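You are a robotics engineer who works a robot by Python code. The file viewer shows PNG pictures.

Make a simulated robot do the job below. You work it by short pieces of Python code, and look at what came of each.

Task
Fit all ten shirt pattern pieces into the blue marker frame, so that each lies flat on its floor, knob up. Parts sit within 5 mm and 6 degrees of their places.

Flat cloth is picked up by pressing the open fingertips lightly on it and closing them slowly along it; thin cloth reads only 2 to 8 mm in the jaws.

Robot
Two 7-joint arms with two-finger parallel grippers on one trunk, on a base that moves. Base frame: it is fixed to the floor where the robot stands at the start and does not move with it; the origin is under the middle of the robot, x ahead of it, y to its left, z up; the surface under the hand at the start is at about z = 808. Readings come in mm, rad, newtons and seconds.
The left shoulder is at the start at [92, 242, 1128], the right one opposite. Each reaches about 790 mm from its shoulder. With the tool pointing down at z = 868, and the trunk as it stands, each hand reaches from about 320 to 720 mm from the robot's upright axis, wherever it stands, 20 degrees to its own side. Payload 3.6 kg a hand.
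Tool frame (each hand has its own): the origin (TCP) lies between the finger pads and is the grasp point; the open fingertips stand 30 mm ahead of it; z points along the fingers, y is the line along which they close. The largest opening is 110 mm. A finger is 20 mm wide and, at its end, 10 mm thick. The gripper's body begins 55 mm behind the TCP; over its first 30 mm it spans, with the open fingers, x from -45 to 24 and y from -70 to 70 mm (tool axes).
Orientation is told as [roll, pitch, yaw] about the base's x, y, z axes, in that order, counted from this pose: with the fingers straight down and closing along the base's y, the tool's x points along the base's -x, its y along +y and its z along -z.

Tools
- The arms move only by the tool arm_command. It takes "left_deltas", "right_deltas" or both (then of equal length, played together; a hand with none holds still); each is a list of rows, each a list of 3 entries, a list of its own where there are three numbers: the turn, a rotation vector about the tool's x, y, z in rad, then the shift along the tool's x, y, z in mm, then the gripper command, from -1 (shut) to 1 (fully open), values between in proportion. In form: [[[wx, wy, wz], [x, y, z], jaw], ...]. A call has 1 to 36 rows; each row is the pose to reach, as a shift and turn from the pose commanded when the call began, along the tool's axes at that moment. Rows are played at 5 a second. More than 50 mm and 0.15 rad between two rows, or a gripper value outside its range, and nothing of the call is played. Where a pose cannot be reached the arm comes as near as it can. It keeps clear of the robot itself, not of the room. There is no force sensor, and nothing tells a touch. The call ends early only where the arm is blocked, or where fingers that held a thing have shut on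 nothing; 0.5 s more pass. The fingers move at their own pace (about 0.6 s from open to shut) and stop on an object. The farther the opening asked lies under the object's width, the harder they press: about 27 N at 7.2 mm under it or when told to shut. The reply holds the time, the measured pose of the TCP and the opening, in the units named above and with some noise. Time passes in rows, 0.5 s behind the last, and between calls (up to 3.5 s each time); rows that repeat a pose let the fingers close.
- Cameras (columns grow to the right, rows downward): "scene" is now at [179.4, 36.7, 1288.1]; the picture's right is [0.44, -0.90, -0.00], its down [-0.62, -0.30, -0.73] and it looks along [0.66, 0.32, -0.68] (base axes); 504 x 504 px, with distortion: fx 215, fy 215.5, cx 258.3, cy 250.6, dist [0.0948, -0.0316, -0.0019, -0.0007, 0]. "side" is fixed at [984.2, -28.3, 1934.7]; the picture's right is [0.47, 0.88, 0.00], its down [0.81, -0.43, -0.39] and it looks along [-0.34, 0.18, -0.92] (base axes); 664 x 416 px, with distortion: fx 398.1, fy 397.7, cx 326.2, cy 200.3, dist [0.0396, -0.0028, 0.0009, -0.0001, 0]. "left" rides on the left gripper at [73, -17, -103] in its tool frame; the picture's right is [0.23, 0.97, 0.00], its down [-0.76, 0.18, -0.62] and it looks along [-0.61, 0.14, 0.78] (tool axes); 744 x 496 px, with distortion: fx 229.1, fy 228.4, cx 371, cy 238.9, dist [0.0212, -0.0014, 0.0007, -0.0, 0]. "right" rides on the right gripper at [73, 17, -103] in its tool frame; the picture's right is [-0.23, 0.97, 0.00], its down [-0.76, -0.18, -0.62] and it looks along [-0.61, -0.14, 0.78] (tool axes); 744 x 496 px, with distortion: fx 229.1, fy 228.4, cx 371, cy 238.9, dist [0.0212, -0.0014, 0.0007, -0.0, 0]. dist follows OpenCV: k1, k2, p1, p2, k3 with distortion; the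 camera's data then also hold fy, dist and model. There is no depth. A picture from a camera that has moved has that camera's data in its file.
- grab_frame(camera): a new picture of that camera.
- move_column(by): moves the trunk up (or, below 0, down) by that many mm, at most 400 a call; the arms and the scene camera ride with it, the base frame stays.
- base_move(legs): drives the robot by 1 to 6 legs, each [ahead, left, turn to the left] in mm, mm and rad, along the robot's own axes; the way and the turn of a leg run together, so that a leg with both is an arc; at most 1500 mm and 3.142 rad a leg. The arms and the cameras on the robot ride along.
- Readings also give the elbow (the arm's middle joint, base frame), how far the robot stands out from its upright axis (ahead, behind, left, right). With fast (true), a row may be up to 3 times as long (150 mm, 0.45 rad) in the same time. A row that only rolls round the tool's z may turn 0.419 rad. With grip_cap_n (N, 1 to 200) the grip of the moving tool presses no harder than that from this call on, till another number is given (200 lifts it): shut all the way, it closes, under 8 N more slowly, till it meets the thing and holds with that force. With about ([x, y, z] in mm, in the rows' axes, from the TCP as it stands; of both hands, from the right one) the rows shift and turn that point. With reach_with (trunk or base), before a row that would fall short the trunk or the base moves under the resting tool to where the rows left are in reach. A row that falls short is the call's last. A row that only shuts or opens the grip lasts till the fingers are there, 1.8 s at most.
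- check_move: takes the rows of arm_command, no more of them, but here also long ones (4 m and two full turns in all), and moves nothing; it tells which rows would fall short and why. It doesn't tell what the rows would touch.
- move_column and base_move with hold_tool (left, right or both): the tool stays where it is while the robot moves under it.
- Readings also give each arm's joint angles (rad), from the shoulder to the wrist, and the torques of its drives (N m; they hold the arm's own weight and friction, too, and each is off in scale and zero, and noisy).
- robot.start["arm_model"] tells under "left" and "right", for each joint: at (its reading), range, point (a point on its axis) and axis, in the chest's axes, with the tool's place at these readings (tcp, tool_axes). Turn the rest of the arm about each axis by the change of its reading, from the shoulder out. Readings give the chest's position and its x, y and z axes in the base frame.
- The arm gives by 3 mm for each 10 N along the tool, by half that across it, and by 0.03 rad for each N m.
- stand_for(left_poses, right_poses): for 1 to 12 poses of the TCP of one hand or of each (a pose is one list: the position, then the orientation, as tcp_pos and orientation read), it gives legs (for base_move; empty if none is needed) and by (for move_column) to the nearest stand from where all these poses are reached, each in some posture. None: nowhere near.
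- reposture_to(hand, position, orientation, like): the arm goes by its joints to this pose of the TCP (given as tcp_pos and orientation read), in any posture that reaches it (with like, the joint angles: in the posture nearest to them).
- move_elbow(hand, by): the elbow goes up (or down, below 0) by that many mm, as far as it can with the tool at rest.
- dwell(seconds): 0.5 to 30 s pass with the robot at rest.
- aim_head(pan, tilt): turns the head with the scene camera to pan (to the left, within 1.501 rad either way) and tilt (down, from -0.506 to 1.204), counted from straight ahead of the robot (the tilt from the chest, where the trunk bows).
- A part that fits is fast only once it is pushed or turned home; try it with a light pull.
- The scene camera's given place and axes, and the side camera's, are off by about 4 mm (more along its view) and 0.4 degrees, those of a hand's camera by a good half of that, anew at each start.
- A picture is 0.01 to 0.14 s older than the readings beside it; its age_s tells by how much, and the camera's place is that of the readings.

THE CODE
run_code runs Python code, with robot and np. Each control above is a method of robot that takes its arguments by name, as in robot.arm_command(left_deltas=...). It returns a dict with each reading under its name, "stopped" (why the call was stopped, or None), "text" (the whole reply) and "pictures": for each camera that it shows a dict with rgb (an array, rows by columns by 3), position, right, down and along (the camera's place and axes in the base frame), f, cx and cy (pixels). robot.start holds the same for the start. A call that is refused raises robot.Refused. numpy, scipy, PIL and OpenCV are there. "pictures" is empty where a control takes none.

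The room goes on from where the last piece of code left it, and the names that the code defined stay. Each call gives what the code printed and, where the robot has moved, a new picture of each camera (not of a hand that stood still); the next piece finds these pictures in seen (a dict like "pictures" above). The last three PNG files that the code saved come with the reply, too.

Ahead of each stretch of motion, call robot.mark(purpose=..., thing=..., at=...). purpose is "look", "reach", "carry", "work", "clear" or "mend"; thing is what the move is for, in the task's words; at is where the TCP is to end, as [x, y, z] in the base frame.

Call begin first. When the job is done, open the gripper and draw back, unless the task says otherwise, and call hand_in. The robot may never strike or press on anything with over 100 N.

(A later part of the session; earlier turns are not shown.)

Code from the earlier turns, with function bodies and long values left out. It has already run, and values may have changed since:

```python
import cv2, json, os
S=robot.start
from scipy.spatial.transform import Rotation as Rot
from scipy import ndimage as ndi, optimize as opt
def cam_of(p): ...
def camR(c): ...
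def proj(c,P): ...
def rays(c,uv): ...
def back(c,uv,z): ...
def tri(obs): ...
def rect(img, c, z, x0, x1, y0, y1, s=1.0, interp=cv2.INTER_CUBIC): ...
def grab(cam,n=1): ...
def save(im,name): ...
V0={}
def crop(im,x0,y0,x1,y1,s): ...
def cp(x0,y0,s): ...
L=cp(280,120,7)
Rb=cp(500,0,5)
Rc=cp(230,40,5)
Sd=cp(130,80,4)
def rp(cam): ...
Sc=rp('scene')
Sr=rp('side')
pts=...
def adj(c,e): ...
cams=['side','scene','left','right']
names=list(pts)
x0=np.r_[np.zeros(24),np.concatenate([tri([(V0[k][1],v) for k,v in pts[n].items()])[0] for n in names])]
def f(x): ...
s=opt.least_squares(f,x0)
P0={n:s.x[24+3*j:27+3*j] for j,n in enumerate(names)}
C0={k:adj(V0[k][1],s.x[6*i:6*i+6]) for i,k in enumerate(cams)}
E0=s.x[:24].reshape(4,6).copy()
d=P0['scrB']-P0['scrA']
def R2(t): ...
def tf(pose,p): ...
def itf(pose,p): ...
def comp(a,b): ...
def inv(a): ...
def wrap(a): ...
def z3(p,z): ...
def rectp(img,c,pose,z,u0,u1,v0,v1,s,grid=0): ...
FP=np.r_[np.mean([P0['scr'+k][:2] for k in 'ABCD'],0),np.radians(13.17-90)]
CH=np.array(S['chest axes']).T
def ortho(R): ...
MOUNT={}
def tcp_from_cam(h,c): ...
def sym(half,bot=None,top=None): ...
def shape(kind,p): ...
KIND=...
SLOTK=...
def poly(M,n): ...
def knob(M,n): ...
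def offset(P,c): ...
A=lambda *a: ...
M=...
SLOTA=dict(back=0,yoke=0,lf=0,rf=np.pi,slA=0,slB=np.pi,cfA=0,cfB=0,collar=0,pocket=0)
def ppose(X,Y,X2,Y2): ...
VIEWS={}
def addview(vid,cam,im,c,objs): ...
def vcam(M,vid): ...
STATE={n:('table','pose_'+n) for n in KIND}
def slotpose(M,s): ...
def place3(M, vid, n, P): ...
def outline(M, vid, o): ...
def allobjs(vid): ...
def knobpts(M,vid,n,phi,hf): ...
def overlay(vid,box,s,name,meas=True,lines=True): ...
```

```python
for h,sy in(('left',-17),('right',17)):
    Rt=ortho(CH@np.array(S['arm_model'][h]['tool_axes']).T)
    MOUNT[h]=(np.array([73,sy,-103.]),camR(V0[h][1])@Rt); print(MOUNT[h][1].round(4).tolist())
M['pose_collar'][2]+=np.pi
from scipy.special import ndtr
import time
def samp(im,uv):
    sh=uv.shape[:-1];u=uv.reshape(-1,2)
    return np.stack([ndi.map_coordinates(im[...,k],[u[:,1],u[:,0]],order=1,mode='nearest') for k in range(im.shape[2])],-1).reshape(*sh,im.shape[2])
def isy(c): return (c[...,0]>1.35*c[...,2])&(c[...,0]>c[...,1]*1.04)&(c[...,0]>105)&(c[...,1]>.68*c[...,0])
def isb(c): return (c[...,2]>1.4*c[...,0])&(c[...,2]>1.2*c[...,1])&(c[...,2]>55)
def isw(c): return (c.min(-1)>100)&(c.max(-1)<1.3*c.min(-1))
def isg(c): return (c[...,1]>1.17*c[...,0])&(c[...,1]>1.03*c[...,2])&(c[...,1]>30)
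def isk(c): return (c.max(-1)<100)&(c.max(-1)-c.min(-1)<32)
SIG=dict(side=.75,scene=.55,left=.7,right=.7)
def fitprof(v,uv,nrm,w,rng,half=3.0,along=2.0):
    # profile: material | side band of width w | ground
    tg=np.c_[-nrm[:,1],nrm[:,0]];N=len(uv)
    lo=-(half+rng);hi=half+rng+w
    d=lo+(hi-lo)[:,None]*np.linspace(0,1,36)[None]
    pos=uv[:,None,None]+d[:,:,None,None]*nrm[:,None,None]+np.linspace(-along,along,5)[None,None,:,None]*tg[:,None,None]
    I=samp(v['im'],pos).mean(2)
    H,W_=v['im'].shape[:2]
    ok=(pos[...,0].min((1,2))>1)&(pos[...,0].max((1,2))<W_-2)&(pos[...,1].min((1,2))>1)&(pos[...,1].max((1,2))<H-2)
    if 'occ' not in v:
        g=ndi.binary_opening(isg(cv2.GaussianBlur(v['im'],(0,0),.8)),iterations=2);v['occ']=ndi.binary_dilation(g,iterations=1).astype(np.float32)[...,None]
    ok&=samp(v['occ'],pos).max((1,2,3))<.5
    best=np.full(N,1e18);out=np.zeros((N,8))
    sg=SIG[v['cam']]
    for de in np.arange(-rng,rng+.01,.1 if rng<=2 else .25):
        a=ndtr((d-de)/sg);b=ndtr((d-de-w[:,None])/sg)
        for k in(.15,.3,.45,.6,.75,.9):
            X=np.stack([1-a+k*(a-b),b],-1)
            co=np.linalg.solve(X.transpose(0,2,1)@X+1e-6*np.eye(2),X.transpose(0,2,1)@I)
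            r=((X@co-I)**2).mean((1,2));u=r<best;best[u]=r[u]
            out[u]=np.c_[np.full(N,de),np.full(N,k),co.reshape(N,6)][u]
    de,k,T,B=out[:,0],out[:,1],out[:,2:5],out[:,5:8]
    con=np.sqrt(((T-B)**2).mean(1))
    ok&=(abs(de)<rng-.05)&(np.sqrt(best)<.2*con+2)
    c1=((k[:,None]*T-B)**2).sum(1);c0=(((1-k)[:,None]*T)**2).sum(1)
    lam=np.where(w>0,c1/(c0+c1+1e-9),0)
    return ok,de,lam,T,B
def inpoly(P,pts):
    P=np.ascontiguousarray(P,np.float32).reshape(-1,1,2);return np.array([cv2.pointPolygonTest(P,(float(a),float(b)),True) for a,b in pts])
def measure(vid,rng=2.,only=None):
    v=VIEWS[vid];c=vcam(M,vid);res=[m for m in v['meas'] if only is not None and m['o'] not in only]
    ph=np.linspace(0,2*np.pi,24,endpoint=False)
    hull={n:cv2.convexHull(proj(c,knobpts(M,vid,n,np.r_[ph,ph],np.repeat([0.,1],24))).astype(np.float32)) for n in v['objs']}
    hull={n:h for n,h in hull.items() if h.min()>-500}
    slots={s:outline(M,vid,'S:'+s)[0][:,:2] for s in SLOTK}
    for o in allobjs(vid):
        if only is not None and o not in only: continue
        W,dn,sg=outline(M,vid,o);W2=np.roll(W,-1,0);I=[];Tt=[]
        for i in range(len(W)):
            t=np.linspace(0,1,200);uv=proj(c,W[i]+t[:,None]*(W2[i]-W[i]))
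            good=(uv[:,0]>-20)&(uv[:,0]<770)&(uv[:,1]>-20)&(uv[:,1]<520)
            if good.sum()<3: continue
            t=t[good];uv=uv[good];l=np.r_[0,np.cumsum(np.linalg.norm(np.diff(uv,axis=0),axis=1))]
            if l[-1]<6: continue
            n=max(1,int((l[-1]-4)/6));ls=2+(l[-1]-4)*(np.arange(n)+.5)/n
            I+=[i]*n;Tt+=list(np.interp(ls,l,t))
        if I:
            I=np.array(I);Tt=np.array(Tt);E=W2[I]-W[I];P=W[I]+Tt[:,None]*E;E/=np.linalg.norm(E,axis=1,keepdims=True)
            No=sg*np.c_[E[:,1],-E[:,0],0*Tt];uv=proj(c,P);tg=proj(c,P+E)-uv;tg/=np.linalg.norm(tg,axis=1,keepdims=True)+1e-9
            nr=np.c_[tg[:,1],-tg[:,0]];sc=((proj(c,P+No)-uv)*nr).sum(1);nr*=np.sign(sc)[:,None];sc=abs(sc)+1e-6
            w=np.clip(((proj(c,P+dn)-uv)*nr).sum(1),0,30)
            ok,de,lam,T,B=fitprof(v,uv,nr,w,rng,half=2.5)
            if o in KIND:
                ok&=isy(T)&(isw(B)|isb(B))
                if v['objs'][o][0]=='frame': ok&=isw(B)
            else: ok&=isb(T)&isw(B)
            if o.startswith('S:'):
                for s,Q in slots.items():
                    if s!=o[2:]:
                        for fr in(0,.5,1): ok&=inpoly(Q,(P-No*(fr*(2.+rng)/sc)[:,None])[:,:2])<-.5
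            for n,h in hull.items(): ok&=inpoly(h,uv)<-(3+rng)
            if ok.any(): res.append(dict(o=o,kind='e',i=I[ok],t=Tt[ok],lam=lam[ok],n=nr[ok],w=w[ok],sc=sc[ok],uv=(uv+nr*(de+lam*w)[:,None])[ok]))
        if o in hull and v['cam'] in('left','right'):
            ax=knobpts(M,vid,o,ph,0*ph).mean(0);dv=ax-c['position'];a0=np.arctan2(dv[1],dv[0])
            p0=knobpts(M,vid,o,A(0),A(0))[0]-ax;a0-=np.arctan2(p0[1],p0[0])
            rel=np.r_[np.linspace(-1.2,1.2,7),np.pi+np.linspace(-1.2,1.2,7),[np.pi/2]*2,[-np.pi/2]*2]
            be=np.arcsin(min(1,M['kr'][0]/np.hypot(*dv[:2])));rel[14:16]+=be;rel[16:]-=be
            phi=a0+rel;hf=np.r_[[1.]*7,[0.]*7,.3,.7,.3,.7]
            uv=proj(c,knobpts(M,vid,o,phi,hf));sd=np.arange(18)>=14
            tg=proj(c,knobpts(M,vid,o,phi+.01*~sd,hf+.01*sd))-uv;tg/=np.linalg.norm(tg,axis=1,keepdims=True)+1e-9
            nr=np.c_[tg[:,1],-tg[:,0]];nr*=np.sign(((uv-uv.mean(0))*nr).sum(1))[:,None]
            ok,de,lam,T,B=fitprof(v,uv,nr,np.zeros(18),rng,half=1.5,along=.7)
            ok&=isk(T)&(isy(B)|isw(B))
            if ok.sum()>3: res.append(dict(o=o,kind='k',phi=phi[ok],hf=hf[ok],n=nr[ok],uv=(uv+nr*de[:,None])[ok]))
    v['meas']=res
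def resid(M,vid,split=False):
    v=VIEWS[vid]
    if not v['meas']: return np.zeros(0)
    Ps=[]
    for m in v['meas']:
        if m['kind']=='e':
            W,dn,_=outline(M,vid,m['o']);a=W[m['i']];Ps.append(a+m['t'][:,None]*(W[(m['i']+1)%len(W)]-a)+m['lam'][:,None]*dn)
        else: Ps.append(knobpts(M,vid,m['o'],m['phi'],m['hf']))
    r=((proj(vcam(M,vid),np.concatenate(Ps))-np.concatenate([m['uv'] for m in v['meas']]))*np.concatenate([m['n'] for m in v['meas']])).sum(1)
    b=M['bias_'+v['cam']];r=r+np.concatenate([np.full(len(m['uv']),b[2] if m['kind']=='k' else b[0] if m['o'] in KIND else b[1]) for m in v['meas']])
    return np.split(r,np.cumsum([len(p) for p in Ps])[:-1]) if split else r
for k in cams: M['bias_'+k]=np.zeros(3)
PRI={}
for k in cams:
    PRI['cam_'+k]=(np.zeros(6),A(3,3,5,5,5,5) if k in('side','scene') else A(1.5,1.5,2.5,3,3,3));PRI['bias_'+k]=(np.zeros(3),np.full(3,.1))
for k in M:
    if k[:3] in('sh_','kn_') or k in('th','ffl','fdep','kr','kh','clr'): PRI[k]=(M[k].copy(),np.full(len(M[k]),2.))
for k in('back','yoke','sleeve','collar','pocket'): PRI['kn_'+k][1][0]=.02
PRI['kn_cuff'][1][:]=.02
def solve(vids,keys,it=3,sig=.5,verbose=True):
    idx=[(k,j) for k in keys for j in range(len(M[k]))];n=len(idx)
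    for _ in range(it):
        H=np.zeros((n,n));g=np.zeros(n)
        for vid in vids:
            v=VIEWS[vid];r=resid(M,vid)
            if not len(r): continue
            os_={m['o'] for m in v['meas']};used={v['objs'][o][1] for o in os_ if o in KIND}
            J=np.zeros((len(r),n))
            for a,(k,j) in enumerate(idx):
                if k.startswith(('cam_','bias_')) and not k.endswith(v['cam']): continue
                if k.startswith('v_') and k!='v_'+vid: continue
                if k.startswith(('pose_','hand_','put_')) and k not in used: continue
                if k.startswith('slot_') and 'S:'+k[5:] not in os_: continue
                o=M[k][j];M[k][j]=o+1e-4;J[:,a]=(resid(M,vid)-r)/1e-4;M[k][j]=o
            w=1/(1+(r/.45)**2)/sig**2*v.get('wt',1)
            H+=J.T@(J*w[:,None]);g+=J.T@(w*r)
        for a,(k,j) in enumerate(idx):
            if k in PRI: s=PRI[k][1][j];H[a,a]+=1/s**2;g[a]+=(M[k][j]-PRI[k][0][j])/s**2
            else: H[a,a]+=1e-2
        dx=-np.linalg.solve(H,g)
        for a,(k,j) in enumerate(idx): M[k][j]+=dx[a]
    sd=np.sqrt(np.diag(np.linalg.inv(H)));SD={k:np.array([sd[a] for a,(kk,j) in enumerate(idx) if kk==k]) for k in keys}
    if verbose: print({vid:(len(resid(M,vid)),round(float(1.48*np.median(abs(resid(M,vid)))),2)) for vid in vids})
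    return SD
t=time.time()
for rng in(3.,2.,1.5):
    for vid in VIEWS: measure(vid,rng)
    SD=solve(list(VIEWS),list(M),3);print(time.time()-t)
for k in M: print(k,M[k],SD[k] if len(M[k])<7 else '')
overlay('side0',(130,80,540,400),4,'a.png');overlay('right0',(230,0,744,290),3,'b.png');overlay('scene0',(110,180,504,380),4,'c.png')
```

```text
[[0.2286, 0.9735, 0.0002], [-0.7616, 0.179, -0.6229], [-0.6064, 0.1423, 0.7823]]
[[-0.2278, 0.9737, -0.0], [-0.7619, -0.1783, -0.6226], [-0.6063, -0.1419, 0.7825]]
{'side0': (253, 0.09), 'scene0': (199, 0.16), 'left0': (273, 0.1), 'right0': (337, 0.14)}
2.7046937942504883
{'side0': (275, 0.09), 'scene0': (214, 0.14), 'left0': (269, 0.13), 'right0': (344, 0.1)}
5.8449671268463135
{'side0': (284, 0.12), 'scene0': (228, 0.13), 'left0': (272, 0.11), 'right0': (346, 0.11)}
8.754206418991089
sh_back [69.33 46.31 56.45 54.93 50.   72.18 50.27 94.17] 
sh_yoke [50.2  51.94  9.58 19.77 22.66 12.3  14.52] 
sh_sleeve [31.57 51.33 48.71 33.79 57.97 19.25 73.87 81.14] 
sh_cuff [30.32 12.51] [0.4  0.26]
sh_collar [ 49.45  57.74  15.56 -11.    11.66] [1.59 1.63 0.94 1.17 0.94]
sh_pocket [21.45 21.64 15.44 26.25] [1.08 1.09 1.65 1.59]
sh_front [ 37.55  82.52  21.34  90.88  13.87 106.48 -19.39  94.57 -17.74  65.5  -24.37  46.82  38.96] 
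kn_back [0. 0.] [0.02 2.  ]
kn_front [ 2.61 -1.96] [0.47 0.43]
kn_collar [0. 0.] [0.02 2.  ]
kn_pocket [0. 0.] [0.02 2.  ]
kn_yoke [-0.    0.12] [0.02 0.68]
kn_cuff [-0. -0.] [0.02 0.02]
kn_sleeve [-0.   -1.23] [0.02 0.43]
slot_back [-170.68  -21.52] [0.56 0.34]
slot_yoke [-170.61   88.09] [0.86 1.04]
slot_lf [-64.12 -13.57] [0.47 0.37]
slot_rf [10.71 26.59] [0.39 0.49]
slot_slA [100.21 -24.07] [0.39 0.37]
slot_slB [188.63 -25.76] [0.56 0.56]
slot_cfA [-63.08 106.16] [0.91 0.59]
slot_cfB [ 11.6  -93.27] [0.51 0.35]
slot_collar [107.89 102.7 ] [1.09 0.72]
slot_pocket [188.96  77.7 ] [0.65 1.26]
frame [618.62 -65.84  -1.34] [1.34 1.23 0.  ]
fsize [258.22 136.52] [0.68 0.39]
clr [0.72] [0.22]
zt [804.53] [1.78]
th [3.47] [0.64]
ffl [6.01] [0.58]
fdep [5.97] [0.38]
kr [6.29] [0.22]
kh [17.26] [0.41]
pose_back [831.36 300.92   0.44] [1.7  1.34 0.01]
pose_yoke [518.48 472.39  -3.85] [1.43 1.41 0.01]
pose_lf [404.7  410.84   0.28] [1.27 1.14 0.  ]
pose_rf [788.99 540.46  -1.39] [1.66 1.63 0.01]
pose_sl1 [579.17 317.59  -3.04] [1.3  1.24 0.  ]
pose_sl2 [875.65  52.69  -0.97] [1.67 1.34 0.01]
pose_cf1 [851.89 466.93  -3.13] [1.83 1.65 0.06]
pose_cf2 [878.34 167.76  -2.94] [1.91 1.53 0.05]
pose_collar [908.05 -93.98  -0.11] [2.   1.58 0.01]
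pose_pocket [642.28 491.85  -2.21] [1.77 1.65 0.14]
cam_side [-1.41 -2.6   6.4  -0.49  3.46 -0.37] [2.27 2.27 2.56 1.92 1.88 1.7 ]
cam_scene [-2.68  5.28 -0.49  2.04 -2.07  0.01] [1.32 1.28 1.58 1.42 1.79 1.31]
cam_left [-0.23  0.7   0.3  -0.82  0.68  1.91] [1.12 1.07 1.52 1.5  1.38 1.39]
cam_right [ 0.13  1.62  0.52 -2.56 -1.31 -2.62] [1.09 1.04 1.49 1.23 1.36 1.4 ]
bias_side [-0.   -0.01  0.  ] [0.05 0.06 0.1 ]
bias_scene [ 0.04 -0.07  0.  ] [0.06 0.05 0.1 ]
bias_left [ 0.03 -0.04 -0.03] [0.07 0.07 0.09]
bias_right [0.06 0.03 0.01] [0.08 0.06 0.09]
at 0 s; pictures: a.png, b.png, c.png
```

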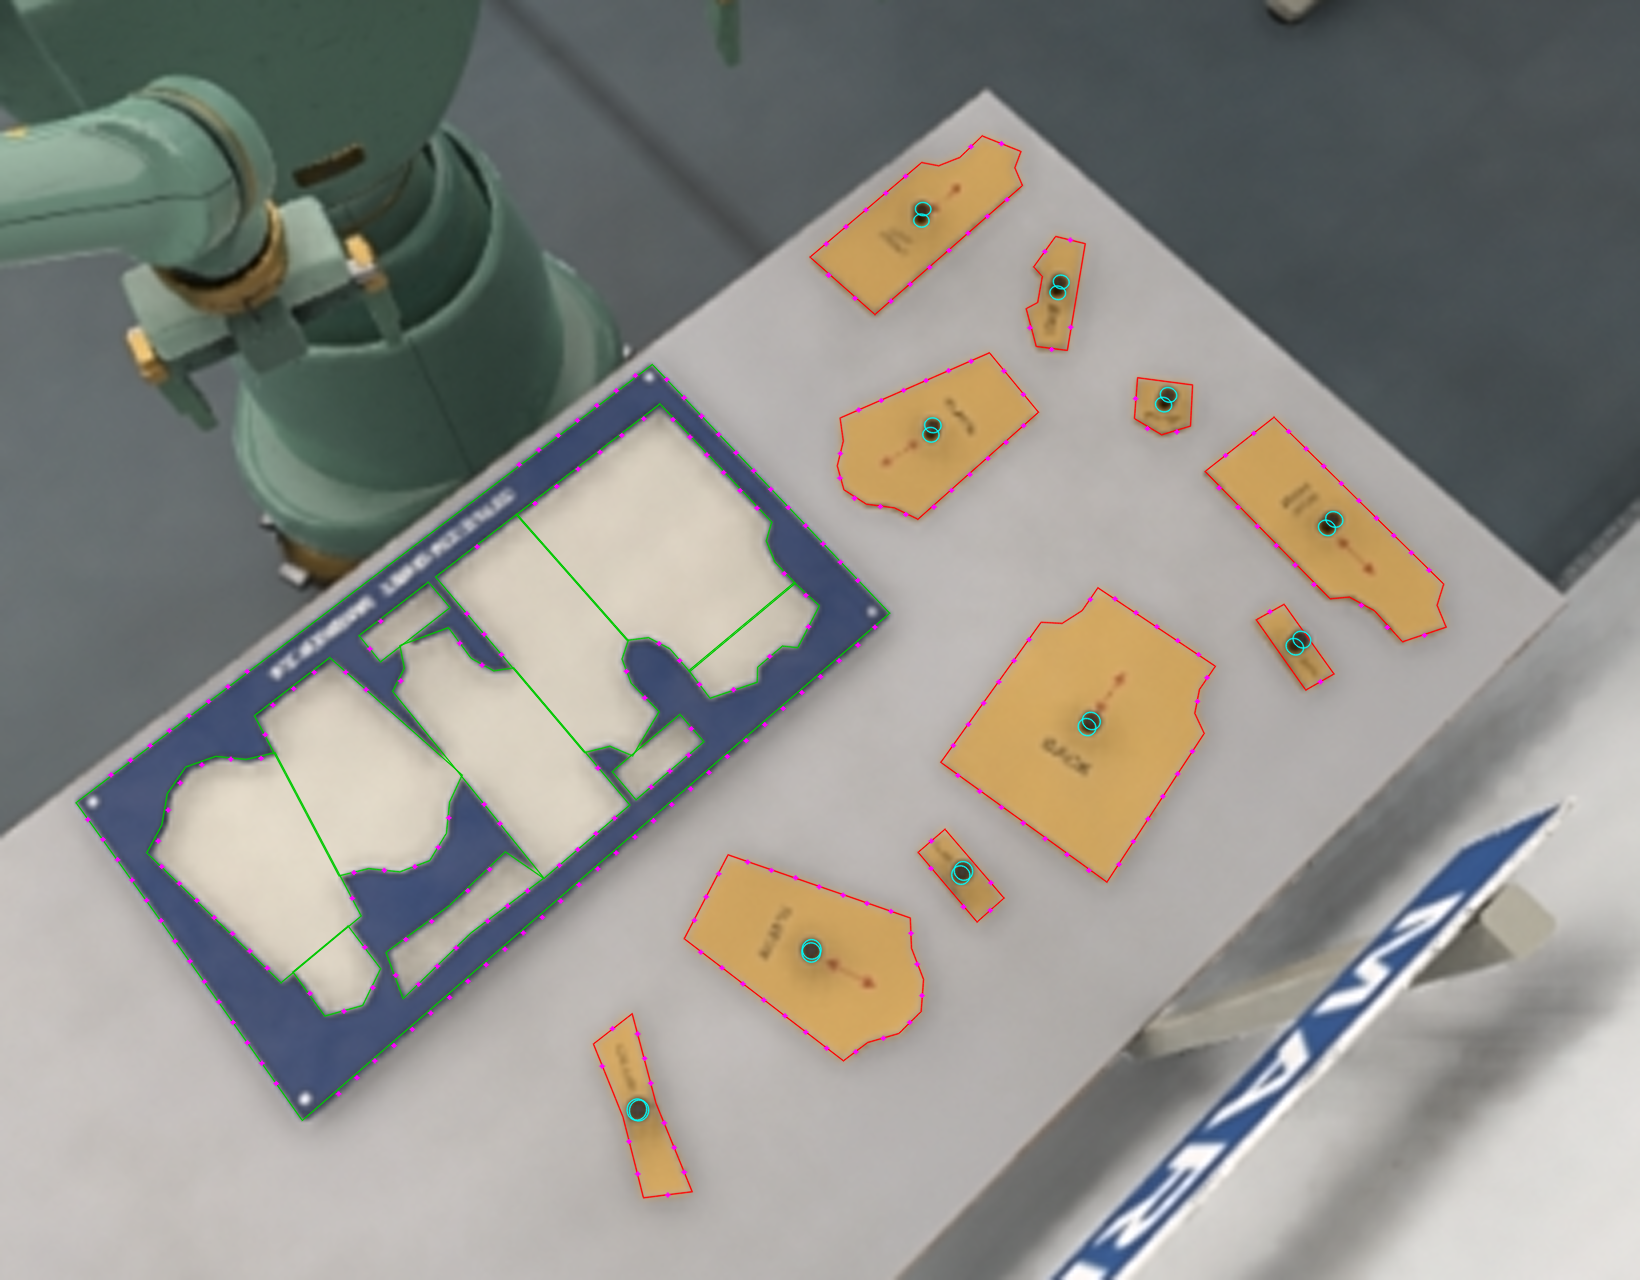

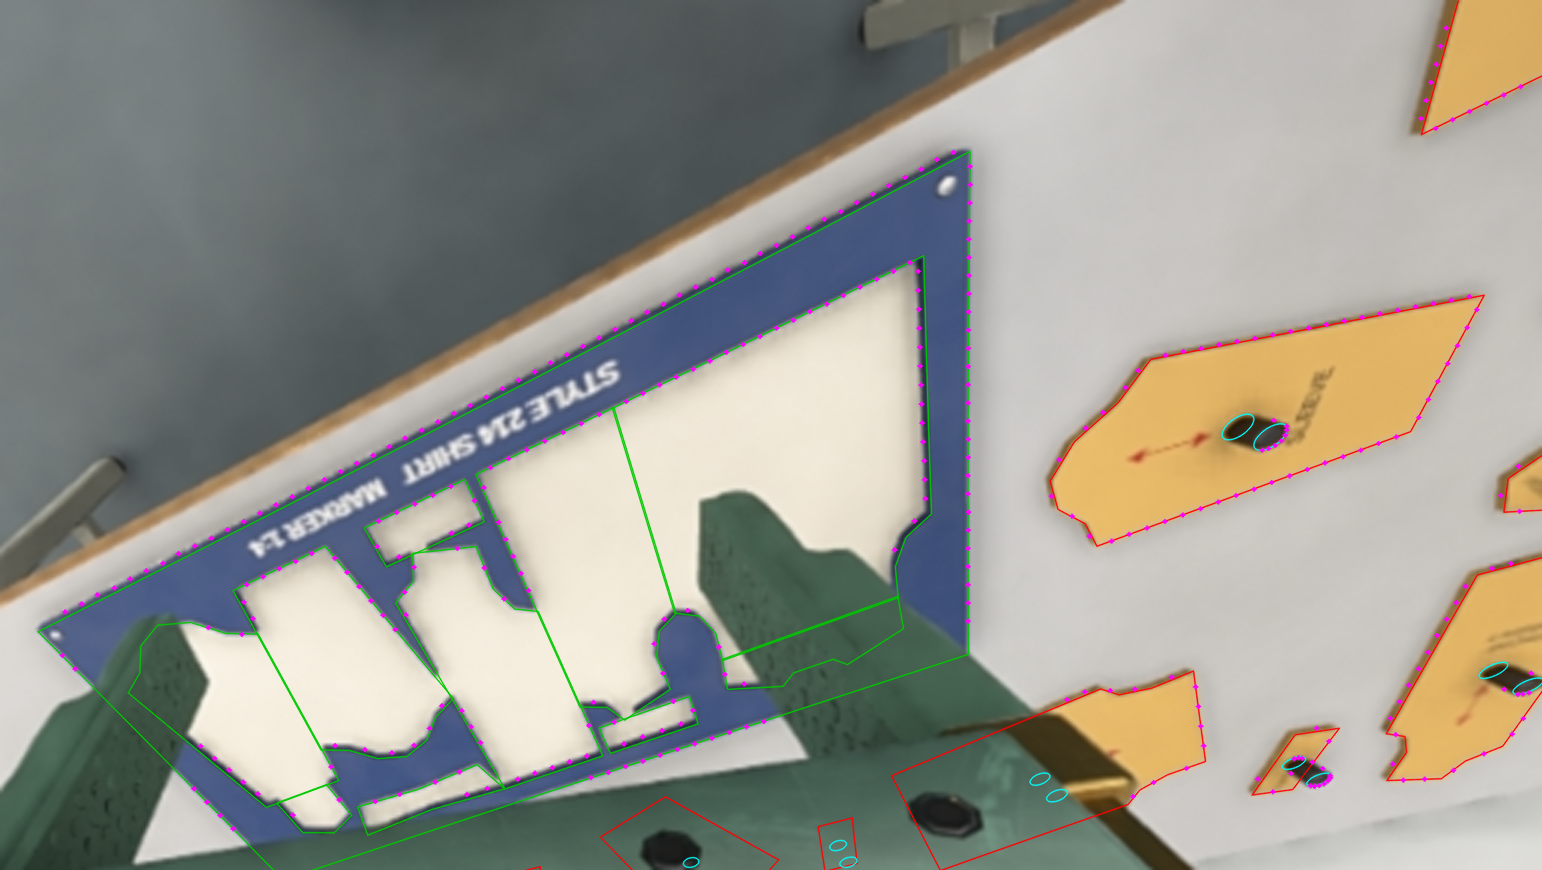

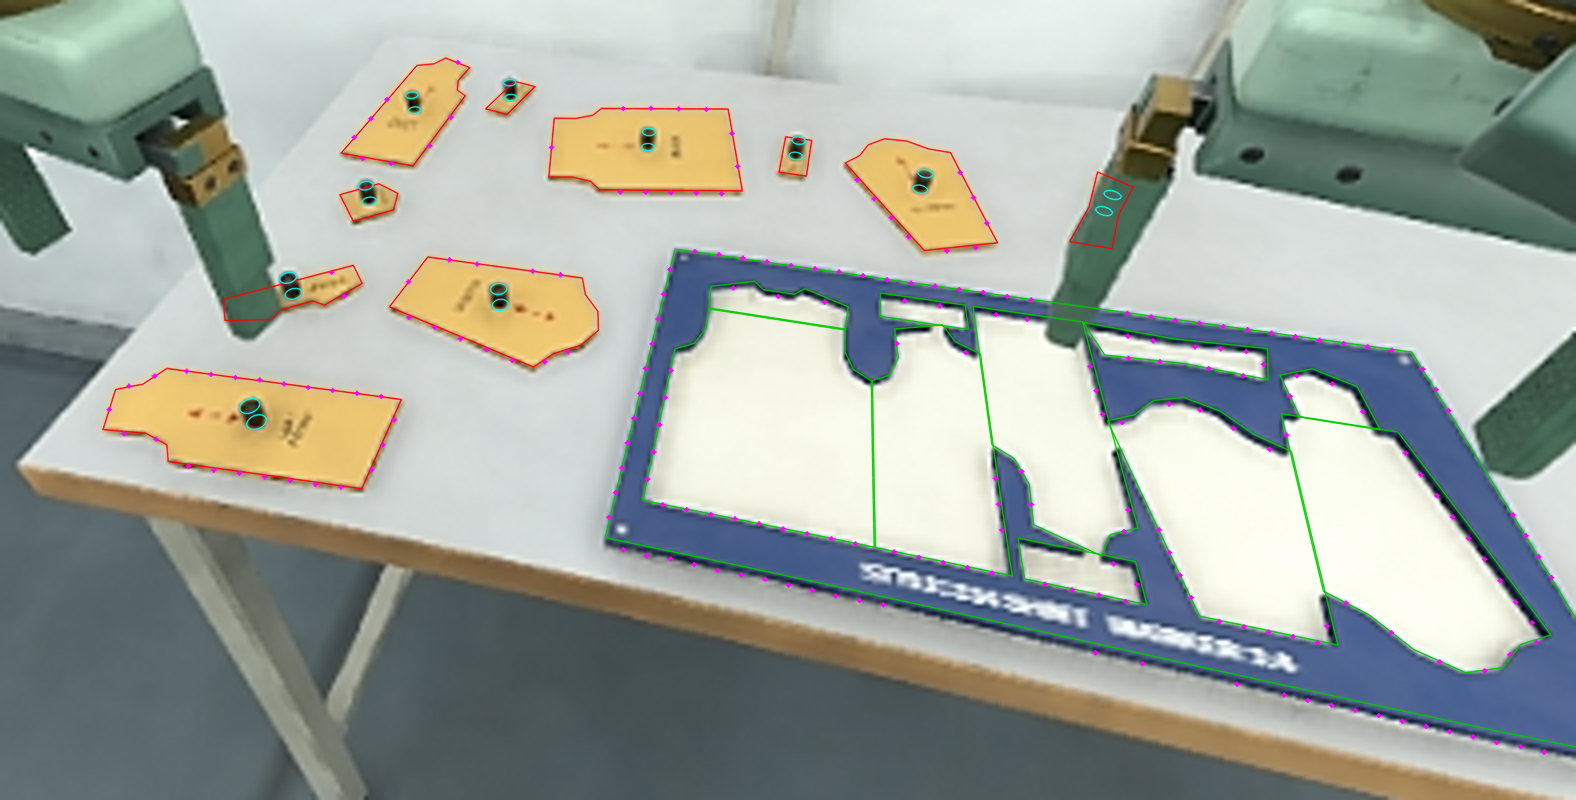

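```python
ASSIGN=dict(back='back',yoke='yoke',lf='lf',rf='rf',sl1='slB',sl2='slA',cf1='cfA',cf2='cfB',collar='collar',pocket='pocket')
HD=M['frame'][2]+np.pi/2;TB=A(0,0,HD)
def src(n): return tf(M['pose_'+n],knob(M,n))
def tgtpose(n): return comp(M['frame'],slotpose(M,ASSIGN[n]))
def dst(n): return tf(tgtpose(n),knob(M,n))
for n in KIND: print(n,src(n),dst(n),'table axes',itf(TB,src(n)),itf(TB,dst(n)),round(np.degrees(wrap(tgtpose(n)[2]-M['pose_'+n][2]))))
def P6(xy,z,yaw): return [float(xy[0]),float(xy[1]),float(z),0.,0.,float(yaw)]
for n in KIND:
    d=wrap(tgtpose(n)[2]-M['pose_'+n][2])
    for h in('left','right'):
        try:
            r=robot.stand_for(**{h+'_poses':[P6(src(n),842,HD-d/2),P6(dst(n),848,HD+d/2)]});print(n,h,r['text'])
        except robot.Refused as e: print(n,h,'ref',e)
```

```text
back [831.36 300.92] [558.62  95.39] table axes [878.16 102.75] [565.63 -34.93] -102
yoke [518.4  472.29] [665.46 120.42] table axes [612.7  341.17] [675.37 -35.01] 144
lf [407.75 409.67] [589.43  -9.51] table axes [490.66 305.52] [ 571.62 -144.1 ] -93
rf [786.59 542.68] [649.46 -72.28] table axes [889.88 348.34] [ 615.7  -218.94] -177
sl1 [579.04 318.81] [ 637.89 -255.08] table axes [636.62 177.89] [ 562.62 -394.24] -83
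sl2 [874.64  52.  ] [ 616.92 -169.18] table axes [ 863.34 -149.47] [ 561.85 -305.82] -21
cf1 [851.89 466.93] [707.53  19.86] table axes [936.12 259.66] [ 693.31 -142.53] 103
cf2 [878.34 167.76] [530.48 -98.46] table axes [893.42 -37.63] [ 493.88 -217.21] 92
collar [908.05 -93.98] [ 743.27 -147.37] table axes [ 862.47 -299.22] [ 689.85 -313.5 ] -70
pocket [642.28 491.85] [ 737.49 -232.01] table axes [737.77 331.87] [ 664.85 -394.57] 50
back left legs: [[225.0, 75.0, 0.0], [0.0, 0.0, -0.262]]
by: 0.0
back right legs: [[75.0, 225.0, 0.0], [0.0, 0.0, 1.047]]
by: -100.0
yoke left legs: [[75.0, 0.0, 0.0]]
by: -100.0
yoke right legs: [[150.0, 225.0, 0.0], [0.0, 0.0, 0.262]]
by: -100.0
lf left legs: [[75.0, -75.0, 0.0]]
by: 0.0
lf right legs: [[150.0, 225.0, 0.0]]
by: 0.0
rf left legs: [[300.0, 75.0, 0.0]]
by: 0.0
rf right legs: [[225.0, 225.0, 0.0], [0.0, 0.0, 1.047]]
by: 0.0
sl1 left legs: [[150.0, -150.0, 0.0], [0.0, 0.0, -0.262]]
by: 0.0
sl1 right legs: [[150.0, 225.0, 0.0]]
by: 0.0
sl2 left legs: [[225.0, -75.0, 0.0], [0.0, 0.0, -0.262]]
by: -100.0
sl2 right legs: [[225.0, 150.0, 0.0], [0.0, 0.0, 0.524]]
by: 0.0
cf1 left legs: [[300.0, 75.0, 0.0], [0.0, 0.0, -0.262]]
by: 0.0
cf1 right legs: [[225.0, 225.0, 0.0], [0.0, 0.0, 1.047]]
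by: 0.0
cf2 left legs: [[300.0, 75.0, 0.0], [0.0, 0.0, -0.262]]
by: 0.0
cf2 right legs: [[150.0, 150.0, 0.0], [0.0, 0.0, 1.047]]
by: 0.0
collar left legs: [[375.0, -225.0, 0.0]]
by: 0.0
collar right legs: [[300.0, 0.0, 0.0], [0.0, 0.0, 0.262]]
by: 0.0
pocket left legs: [[300.0, -150.0, 0.0]]
by: 0.0
pocket right legs: [[150.0, 225.0, 0.0], [0.0, 0.0, 0.524]]
by: -100.0
at 0 s; pictures: scene, side
```

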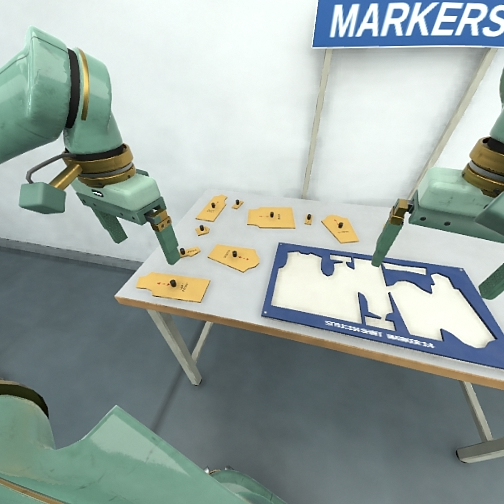

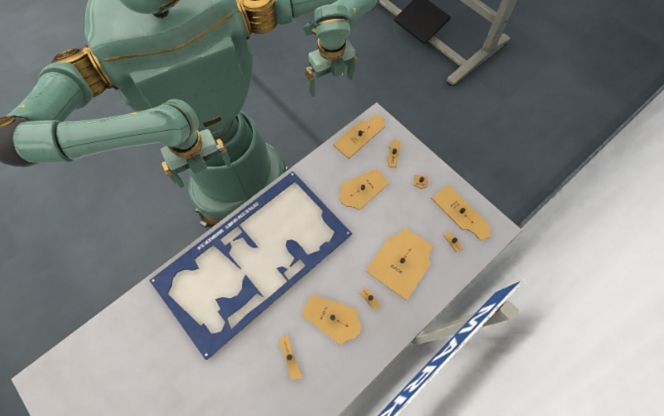

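```python
c=vcam(M,'side0');s=4;box=(0,0,400,260)
im=np.ascontiguousarray(np.clip(crop(V0['side'][0],*box,s),0,255).astype(np.uint8))
ph=np.linspace(0,2*np.pi,90)
for (x,r,z,col) in((0,270,150,(255,0,0)),(0,180,480,(255,255,0)),(0,130,650,(0,255,255)),(0,110,800,(255,0,255))):
    uv=proj(c,np.c_[x+r*np.cos(ph),r*np.sin(ph),z+0*ph]);cv2.polylines(im,[np.round((uv+.5)*s).astype(np.int32)],True,col,1,cv2.LINE_AA)
for z in range(0,1300,100):
    uv=(proj(c,A(0,0,z))+.5)*s;cv2.circle(im,(int(uv[0]),int(uv[1])),3,(255,255,255),-1);cv2.putText(im,str(z),(int(uv[0])+5,int(uv[1])),0,.45,(255,255,255))
save(im,'a.png');save(crop(V0['scene'][0],0,0,504,504,3),'b.png')
p,e=tri([(vcam(M,'scene0'),A(196,381)),(vcam(M,'left0'),A(406,97)),(vcam(M,'right0'),A(520,9))]);print(p,e,itf(TB,p[:2]))
p,e=tri([(vcam(M,'scene0'),A(461,456)),(vcam(M,'left0'),A(123,96)),(vcam(M,'right0'),A(268,157))]);print(p,e,itf(TB,p[:2]))
p,e=tri([(vcam(M,'left0'),A(123,96)),(vcam(M,'right0'),A(91,184))]);print(p,e,itf(TB,p[:2]))
for k,uv in(('scene0',A(196,381)),('scene0',A(461,456)),('left0',A(406,97)),('left0',A(123,96)),('left0',A(678,22)),('right0',A(520,9)),('right0',A(268,157)),('right0',A(91,184))):
    p=back(vcam(M,k),uv,30)[0];print(k,uv,p,itf(TB,p[:2]))
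```

```text
[378.21 503.94 -30.16] [array([0.5, 0.8]), array([0.1, 1.3]), array([ 0.9, -1.4])] [483.47 404.05]
[ 659.11 -686.16  -22.75] [array([-0.2, -0.7]), array([0.5, 0.3]), array([-0.6, -0.5])] [ 484.66 -818.75]
[ 204.45  675.74 1658.25] [array([-10123., -10096.]), array([-10091., -10184.])] [353.61 611.05]
scene0 [196. 381.] [370.41 487.18  30.  ] [472.04 389.52]
scene0 [461. 456.] [ 637.34 -657.5    30.  ] [ 470.02 -785.87]
left0 [406.  97.] [368.57 492.51  30.  ] [471.47 395.13]
left0 [123.  96.] [ 640.99 -642.78   30.  ] [ 476.94 -772.37]
left0 [678.  22.] [ -49.27 1346.76   30.  ] [ 260.14 1322.32]
right0 [520.   9.] [381.06 473.38  30.  ] [479.24 373.65]
right0 [268. 157.] [ 649.8  -657.09   30.  ] [ 482.24 -788.31]
right0 [ 91. 184.] [  578.57 -1638.27    30.  ] [  188.44 -1727.18]
at 0 s; pictures: a.png, b.png
```

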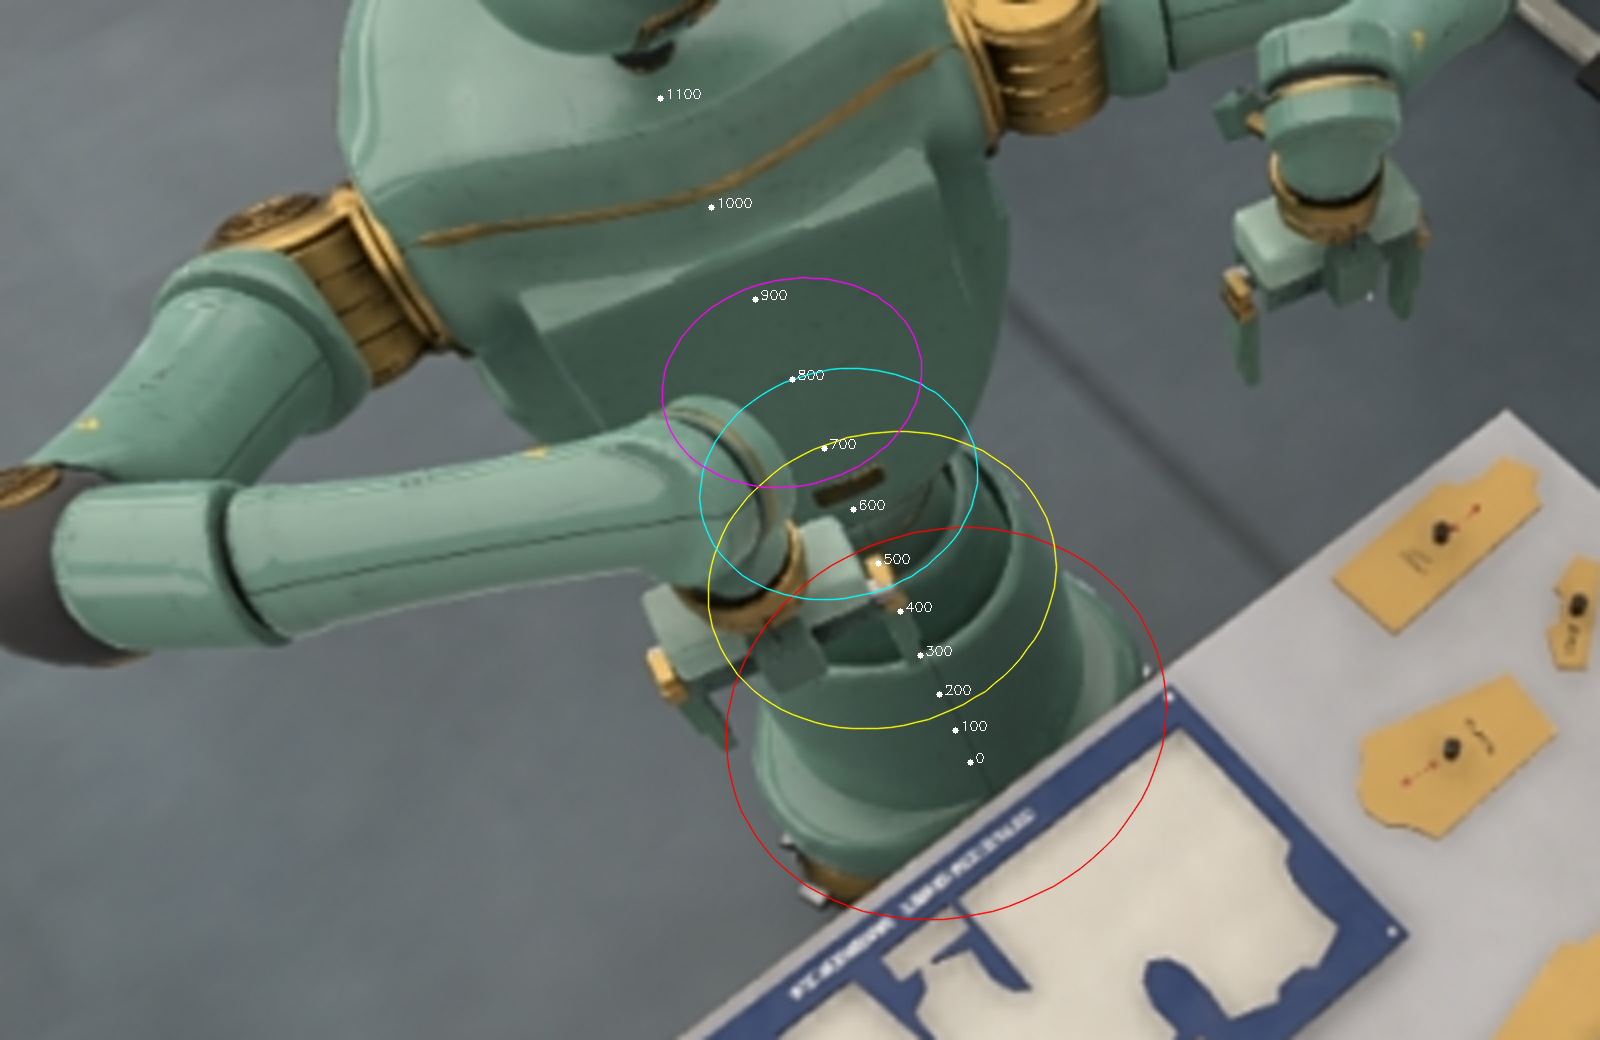

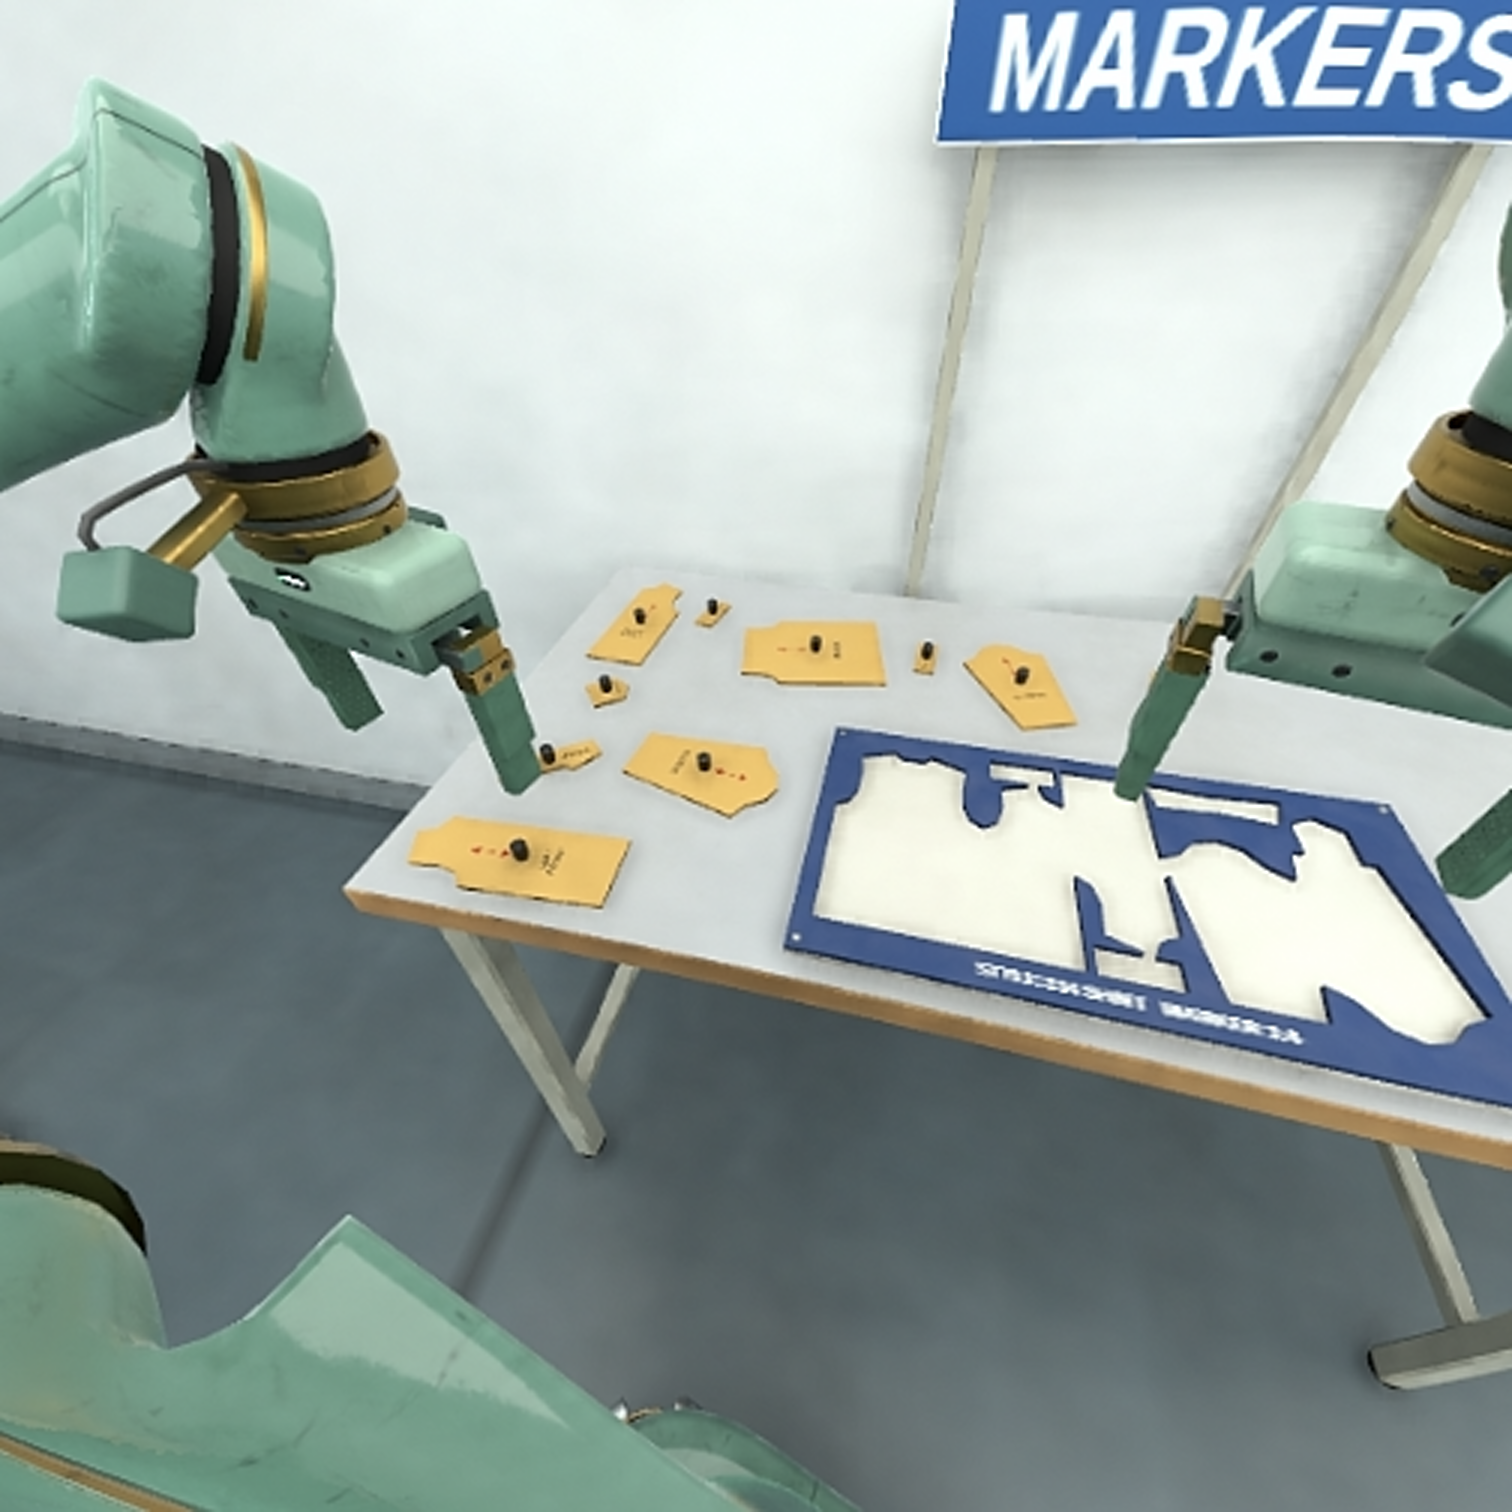

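```python
c4=cp(0,0,4);c3=cp(0,0,3)
print(tri([(vcam(M,'side0'),c4(925,146)),(vcam(M,'scene0'),c3(350,1217))]))
def ony0(uv):
    c=vcam(M,'side0');d=rays(c,uv)[0];return c['position']+d*(-c['position'][1]/d[1])
def sympair(a,b):
    c=vcam(M,'side0');f=lambda p:np.r_[proj(c,p)-c4(*a),proj(c,p*[1,-1,1])-c4(*b)]
    s=opt.least_squares(f,A(100,100,900));return s.x,s.fun
c=vcam(M,'side0')
for nm,uv in(('slot',c4(850,487)),('panel top mid',c4(725,220)),('cone top',c4(915,655))):
    print(nm,[back(c,uv,z)[0].round() for z in(550,650,700,750,800,850,1000,1050)])
AM=S['arm_model']
def fk(h,q):
    m=AM[h];R=np.eye(3);t=np.zeros(3);ps=[];ax=[]
    for i in range(7):
        p=R@np.array(m['point'][i])+t;a=R@np.array(m['axis'][i]);a/=np.linalg.norm(a);ps.append(p);ax.append(a)
        Q=cv2.Rodrigues(a*(q[i]-m['at'][i]))[0];R=Q@R;t=Q@(t-p)+p
    return R@np.array(m['tcp'])+t,R@ortho(np.array(m['tool_axes']).T),np.array(ps),np.array(ax)
def Rz(a): return Rot.from_euler('z',a).as_matrix()
RD=np.diag([-1.,1,-1])
def Ryaw(y): return Rz(y)@RD
def ik(h,p,R,q0,n=60,pull=.05):
    q=np.array(q0,float);rg=np.array(AM[h]['range']);mid=rg.mean(1);hw=(rg[:,1]-rg[:,0])/2
    for it in range(n):
        t,Rt,ps,ax=fk(h,q);e=np.r_[(p-t)/300,cv2.Rodrigues(R@Rt.T)[0].ravel()]
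        J=np.r_[np.cross(ax,t-ps).T/300,ax.T];Jp=J.T@np.linalg.inv(J@J.T+1e-4*np.eye(6))
        g=-((q-mid)/hw)**3*pull*(it<n-8);g[6]=0
        dq=Jp@e+(np.eye(7)-Jp@J)@g;dq*=min(1,.3/abs(dq).max());q+=dq;q[:6]=np.clip(q[:6],rg[:6,0],rg[:6,1])
    return q,np.linalg.norm(e)*300,ps[3]
def chest(base): return Rz(base[2])@A(72,0,1131)+A(base[0],base[1],0),Rz(base[2])@ortho(CH)
def trial(a,b,hd):
    base=np.r_[tf(TB,[a,b]),hd];cp_,cR=chest(base);print('base',base,'shoulder',itf(TB,(cp_+cR@A(19.4,242,0))[:2]))
    for n in KIND:
        for w,xy in(('src',src(n)),('dst',dst(n))):
            q,e,el=ik('left',cR.T@(np.r_[xy,845]-cp_),cR.T@Ryaw(0),[1.9,1,-1.4,1.6,2.1,-2,1.9],pull=.5)
            print(f'{n:7s}',w,q,round(e,1),(cp_+cR@el).round())
trial(225,-110,-.30)
```

```text
(array([ 168.1 ,  128.46, 1139.6 ]), [array([-1.4,  2.3]), array([-13.4,  -2.6])])
slot [array([-63.,   9., 550.]), array([ 13.,   6., 650.]), array([ 51.,   5., 700.]), array([ 88.,   3., 750.]), array([126.,   2., 800.]), array([164.,   1., 850.]), array([ 277.,   -3., 1000.]), array([ 315.,   -4., 1050.])]
panel top mid [array([-449.,   20.,  550.]), array([-346.,   16.,  650.]), array([-294.,   15.,  700.]), array([-242.,   13.,  750.]), array([-191.,   11.,  800.]), array([-139.,   10.,  850.]), array([  16.,    4., 1000.]), array([  68.,    3., 1050.])]
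cone top [array([148.,  -9., 550.]), array([208., -10., 650.]), array([238., -11., 700.]), array([268., -12., 750.]), array([299., -12., 800.]), array([329., -13., 850.]), array([ 419.,  -15., 1000.]), array([ 449.,  -16., 1050.])]
base [244.2  -55.61  -0.3 ] shoulder [425.98  52.63]
back    src [ 1.    1.34 -0.94  1.58  1.95 -1.74  1.03] 0.0 [ 566.  410. 1075.]
back    dst [ 1.07  1.23 -1.37  2.51  1.68 -1.93  2.39] 87.8 [ 586.  389. 1047.]
yoke    src [ 0.87  2.31 -1.73  2.07  2.01 -0.66  0.04] 0.0 [ 361.  423. 1273.]
yoke    dst [ 1.15  1.28 -1.25  2.37  1.81 -1.81  1.94] 0.0 [ 584.  396. 1066.]
lf      src [ 0.51  2.39 -1.97  2.38  0.63 -0.06  0.98] 0.0 [ 399.  392. 1324.]
lf      dst [ 1.52  0.75 -1.71  2.44  1.79 -1.83  2.59] 0.0 [ 687.  262. 1062.]
rf      src [ 0.49  1.51 -0.54  0.97  2.14 -1.58  0.18] 0.0 [ 526.  435. 1102.]
rf      dst [ 1.56  0.59 -1.66  2.12  1.87 -1.8   2.42] 0.0 [ 703.  210. 1066.]
sl1     src [ 0.47  2.16 -1.18  2.44  1.5  -0.7   1.04] 0.0 [ 455.  419. 1277.]
sl1     dst [ 1.53 -0.   -1.59  1.52  1.92 -1.87  2.42] 0.0 [ 683.   31. 1051.]
sl2     src [ 1.41  0.76 -1.29  1.44  1.91 -1.89  1.54] 0.0 [ 681.  267. 1047.]
sl2     dst [ 1.59  0.25 -1.68  1.91  1.9  -1.79  2.55] 0.0 [ 707.  104. 1066.]
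cf1     src [ 0.86  1.27 -0.58  0.97  1.9  -1.84  0.46] 0.0 [ 570.  403. 1057.]
cf1     dst [ 1.45  0.91 -1.51  2.13  1.87 -1.83  2.1 ] 0.0 [ 665.  305. 1060.]
cf2     src [ 1.31  1.01 -1.18  1.47  1.92 -1.86  1.31] 0.0 [ 643.  335. 1053.]
cf2     dst [ 1.64  0.31 -1.82  2.32  1.81 -1.74  2.89] 0.0 [ 711.  124. 1079.]
collar  src [ 1.43  0.23 -1.11  0.88  1.73 -1.99  1.5 ] 0.0 [ 699.  106. 1034.]
collar  dst [ 1.52  0.36 -1.52  1.6   1.92 -1.86  2.13] 0.0 [ 707.  139. 1052.]
pocket  src [ 1.    2.03 -1.5   1.75  2.11 -1.06  0.23] 0.0 [ 413.  451. 1208.]
pocket  dst [ 1.49  0.07 -1.46  1.29  1.89 -1.92  2.12] 0.0 [ 689.   53. 1042.]
at 0 s; pictures: none, as the robot has not moved
```

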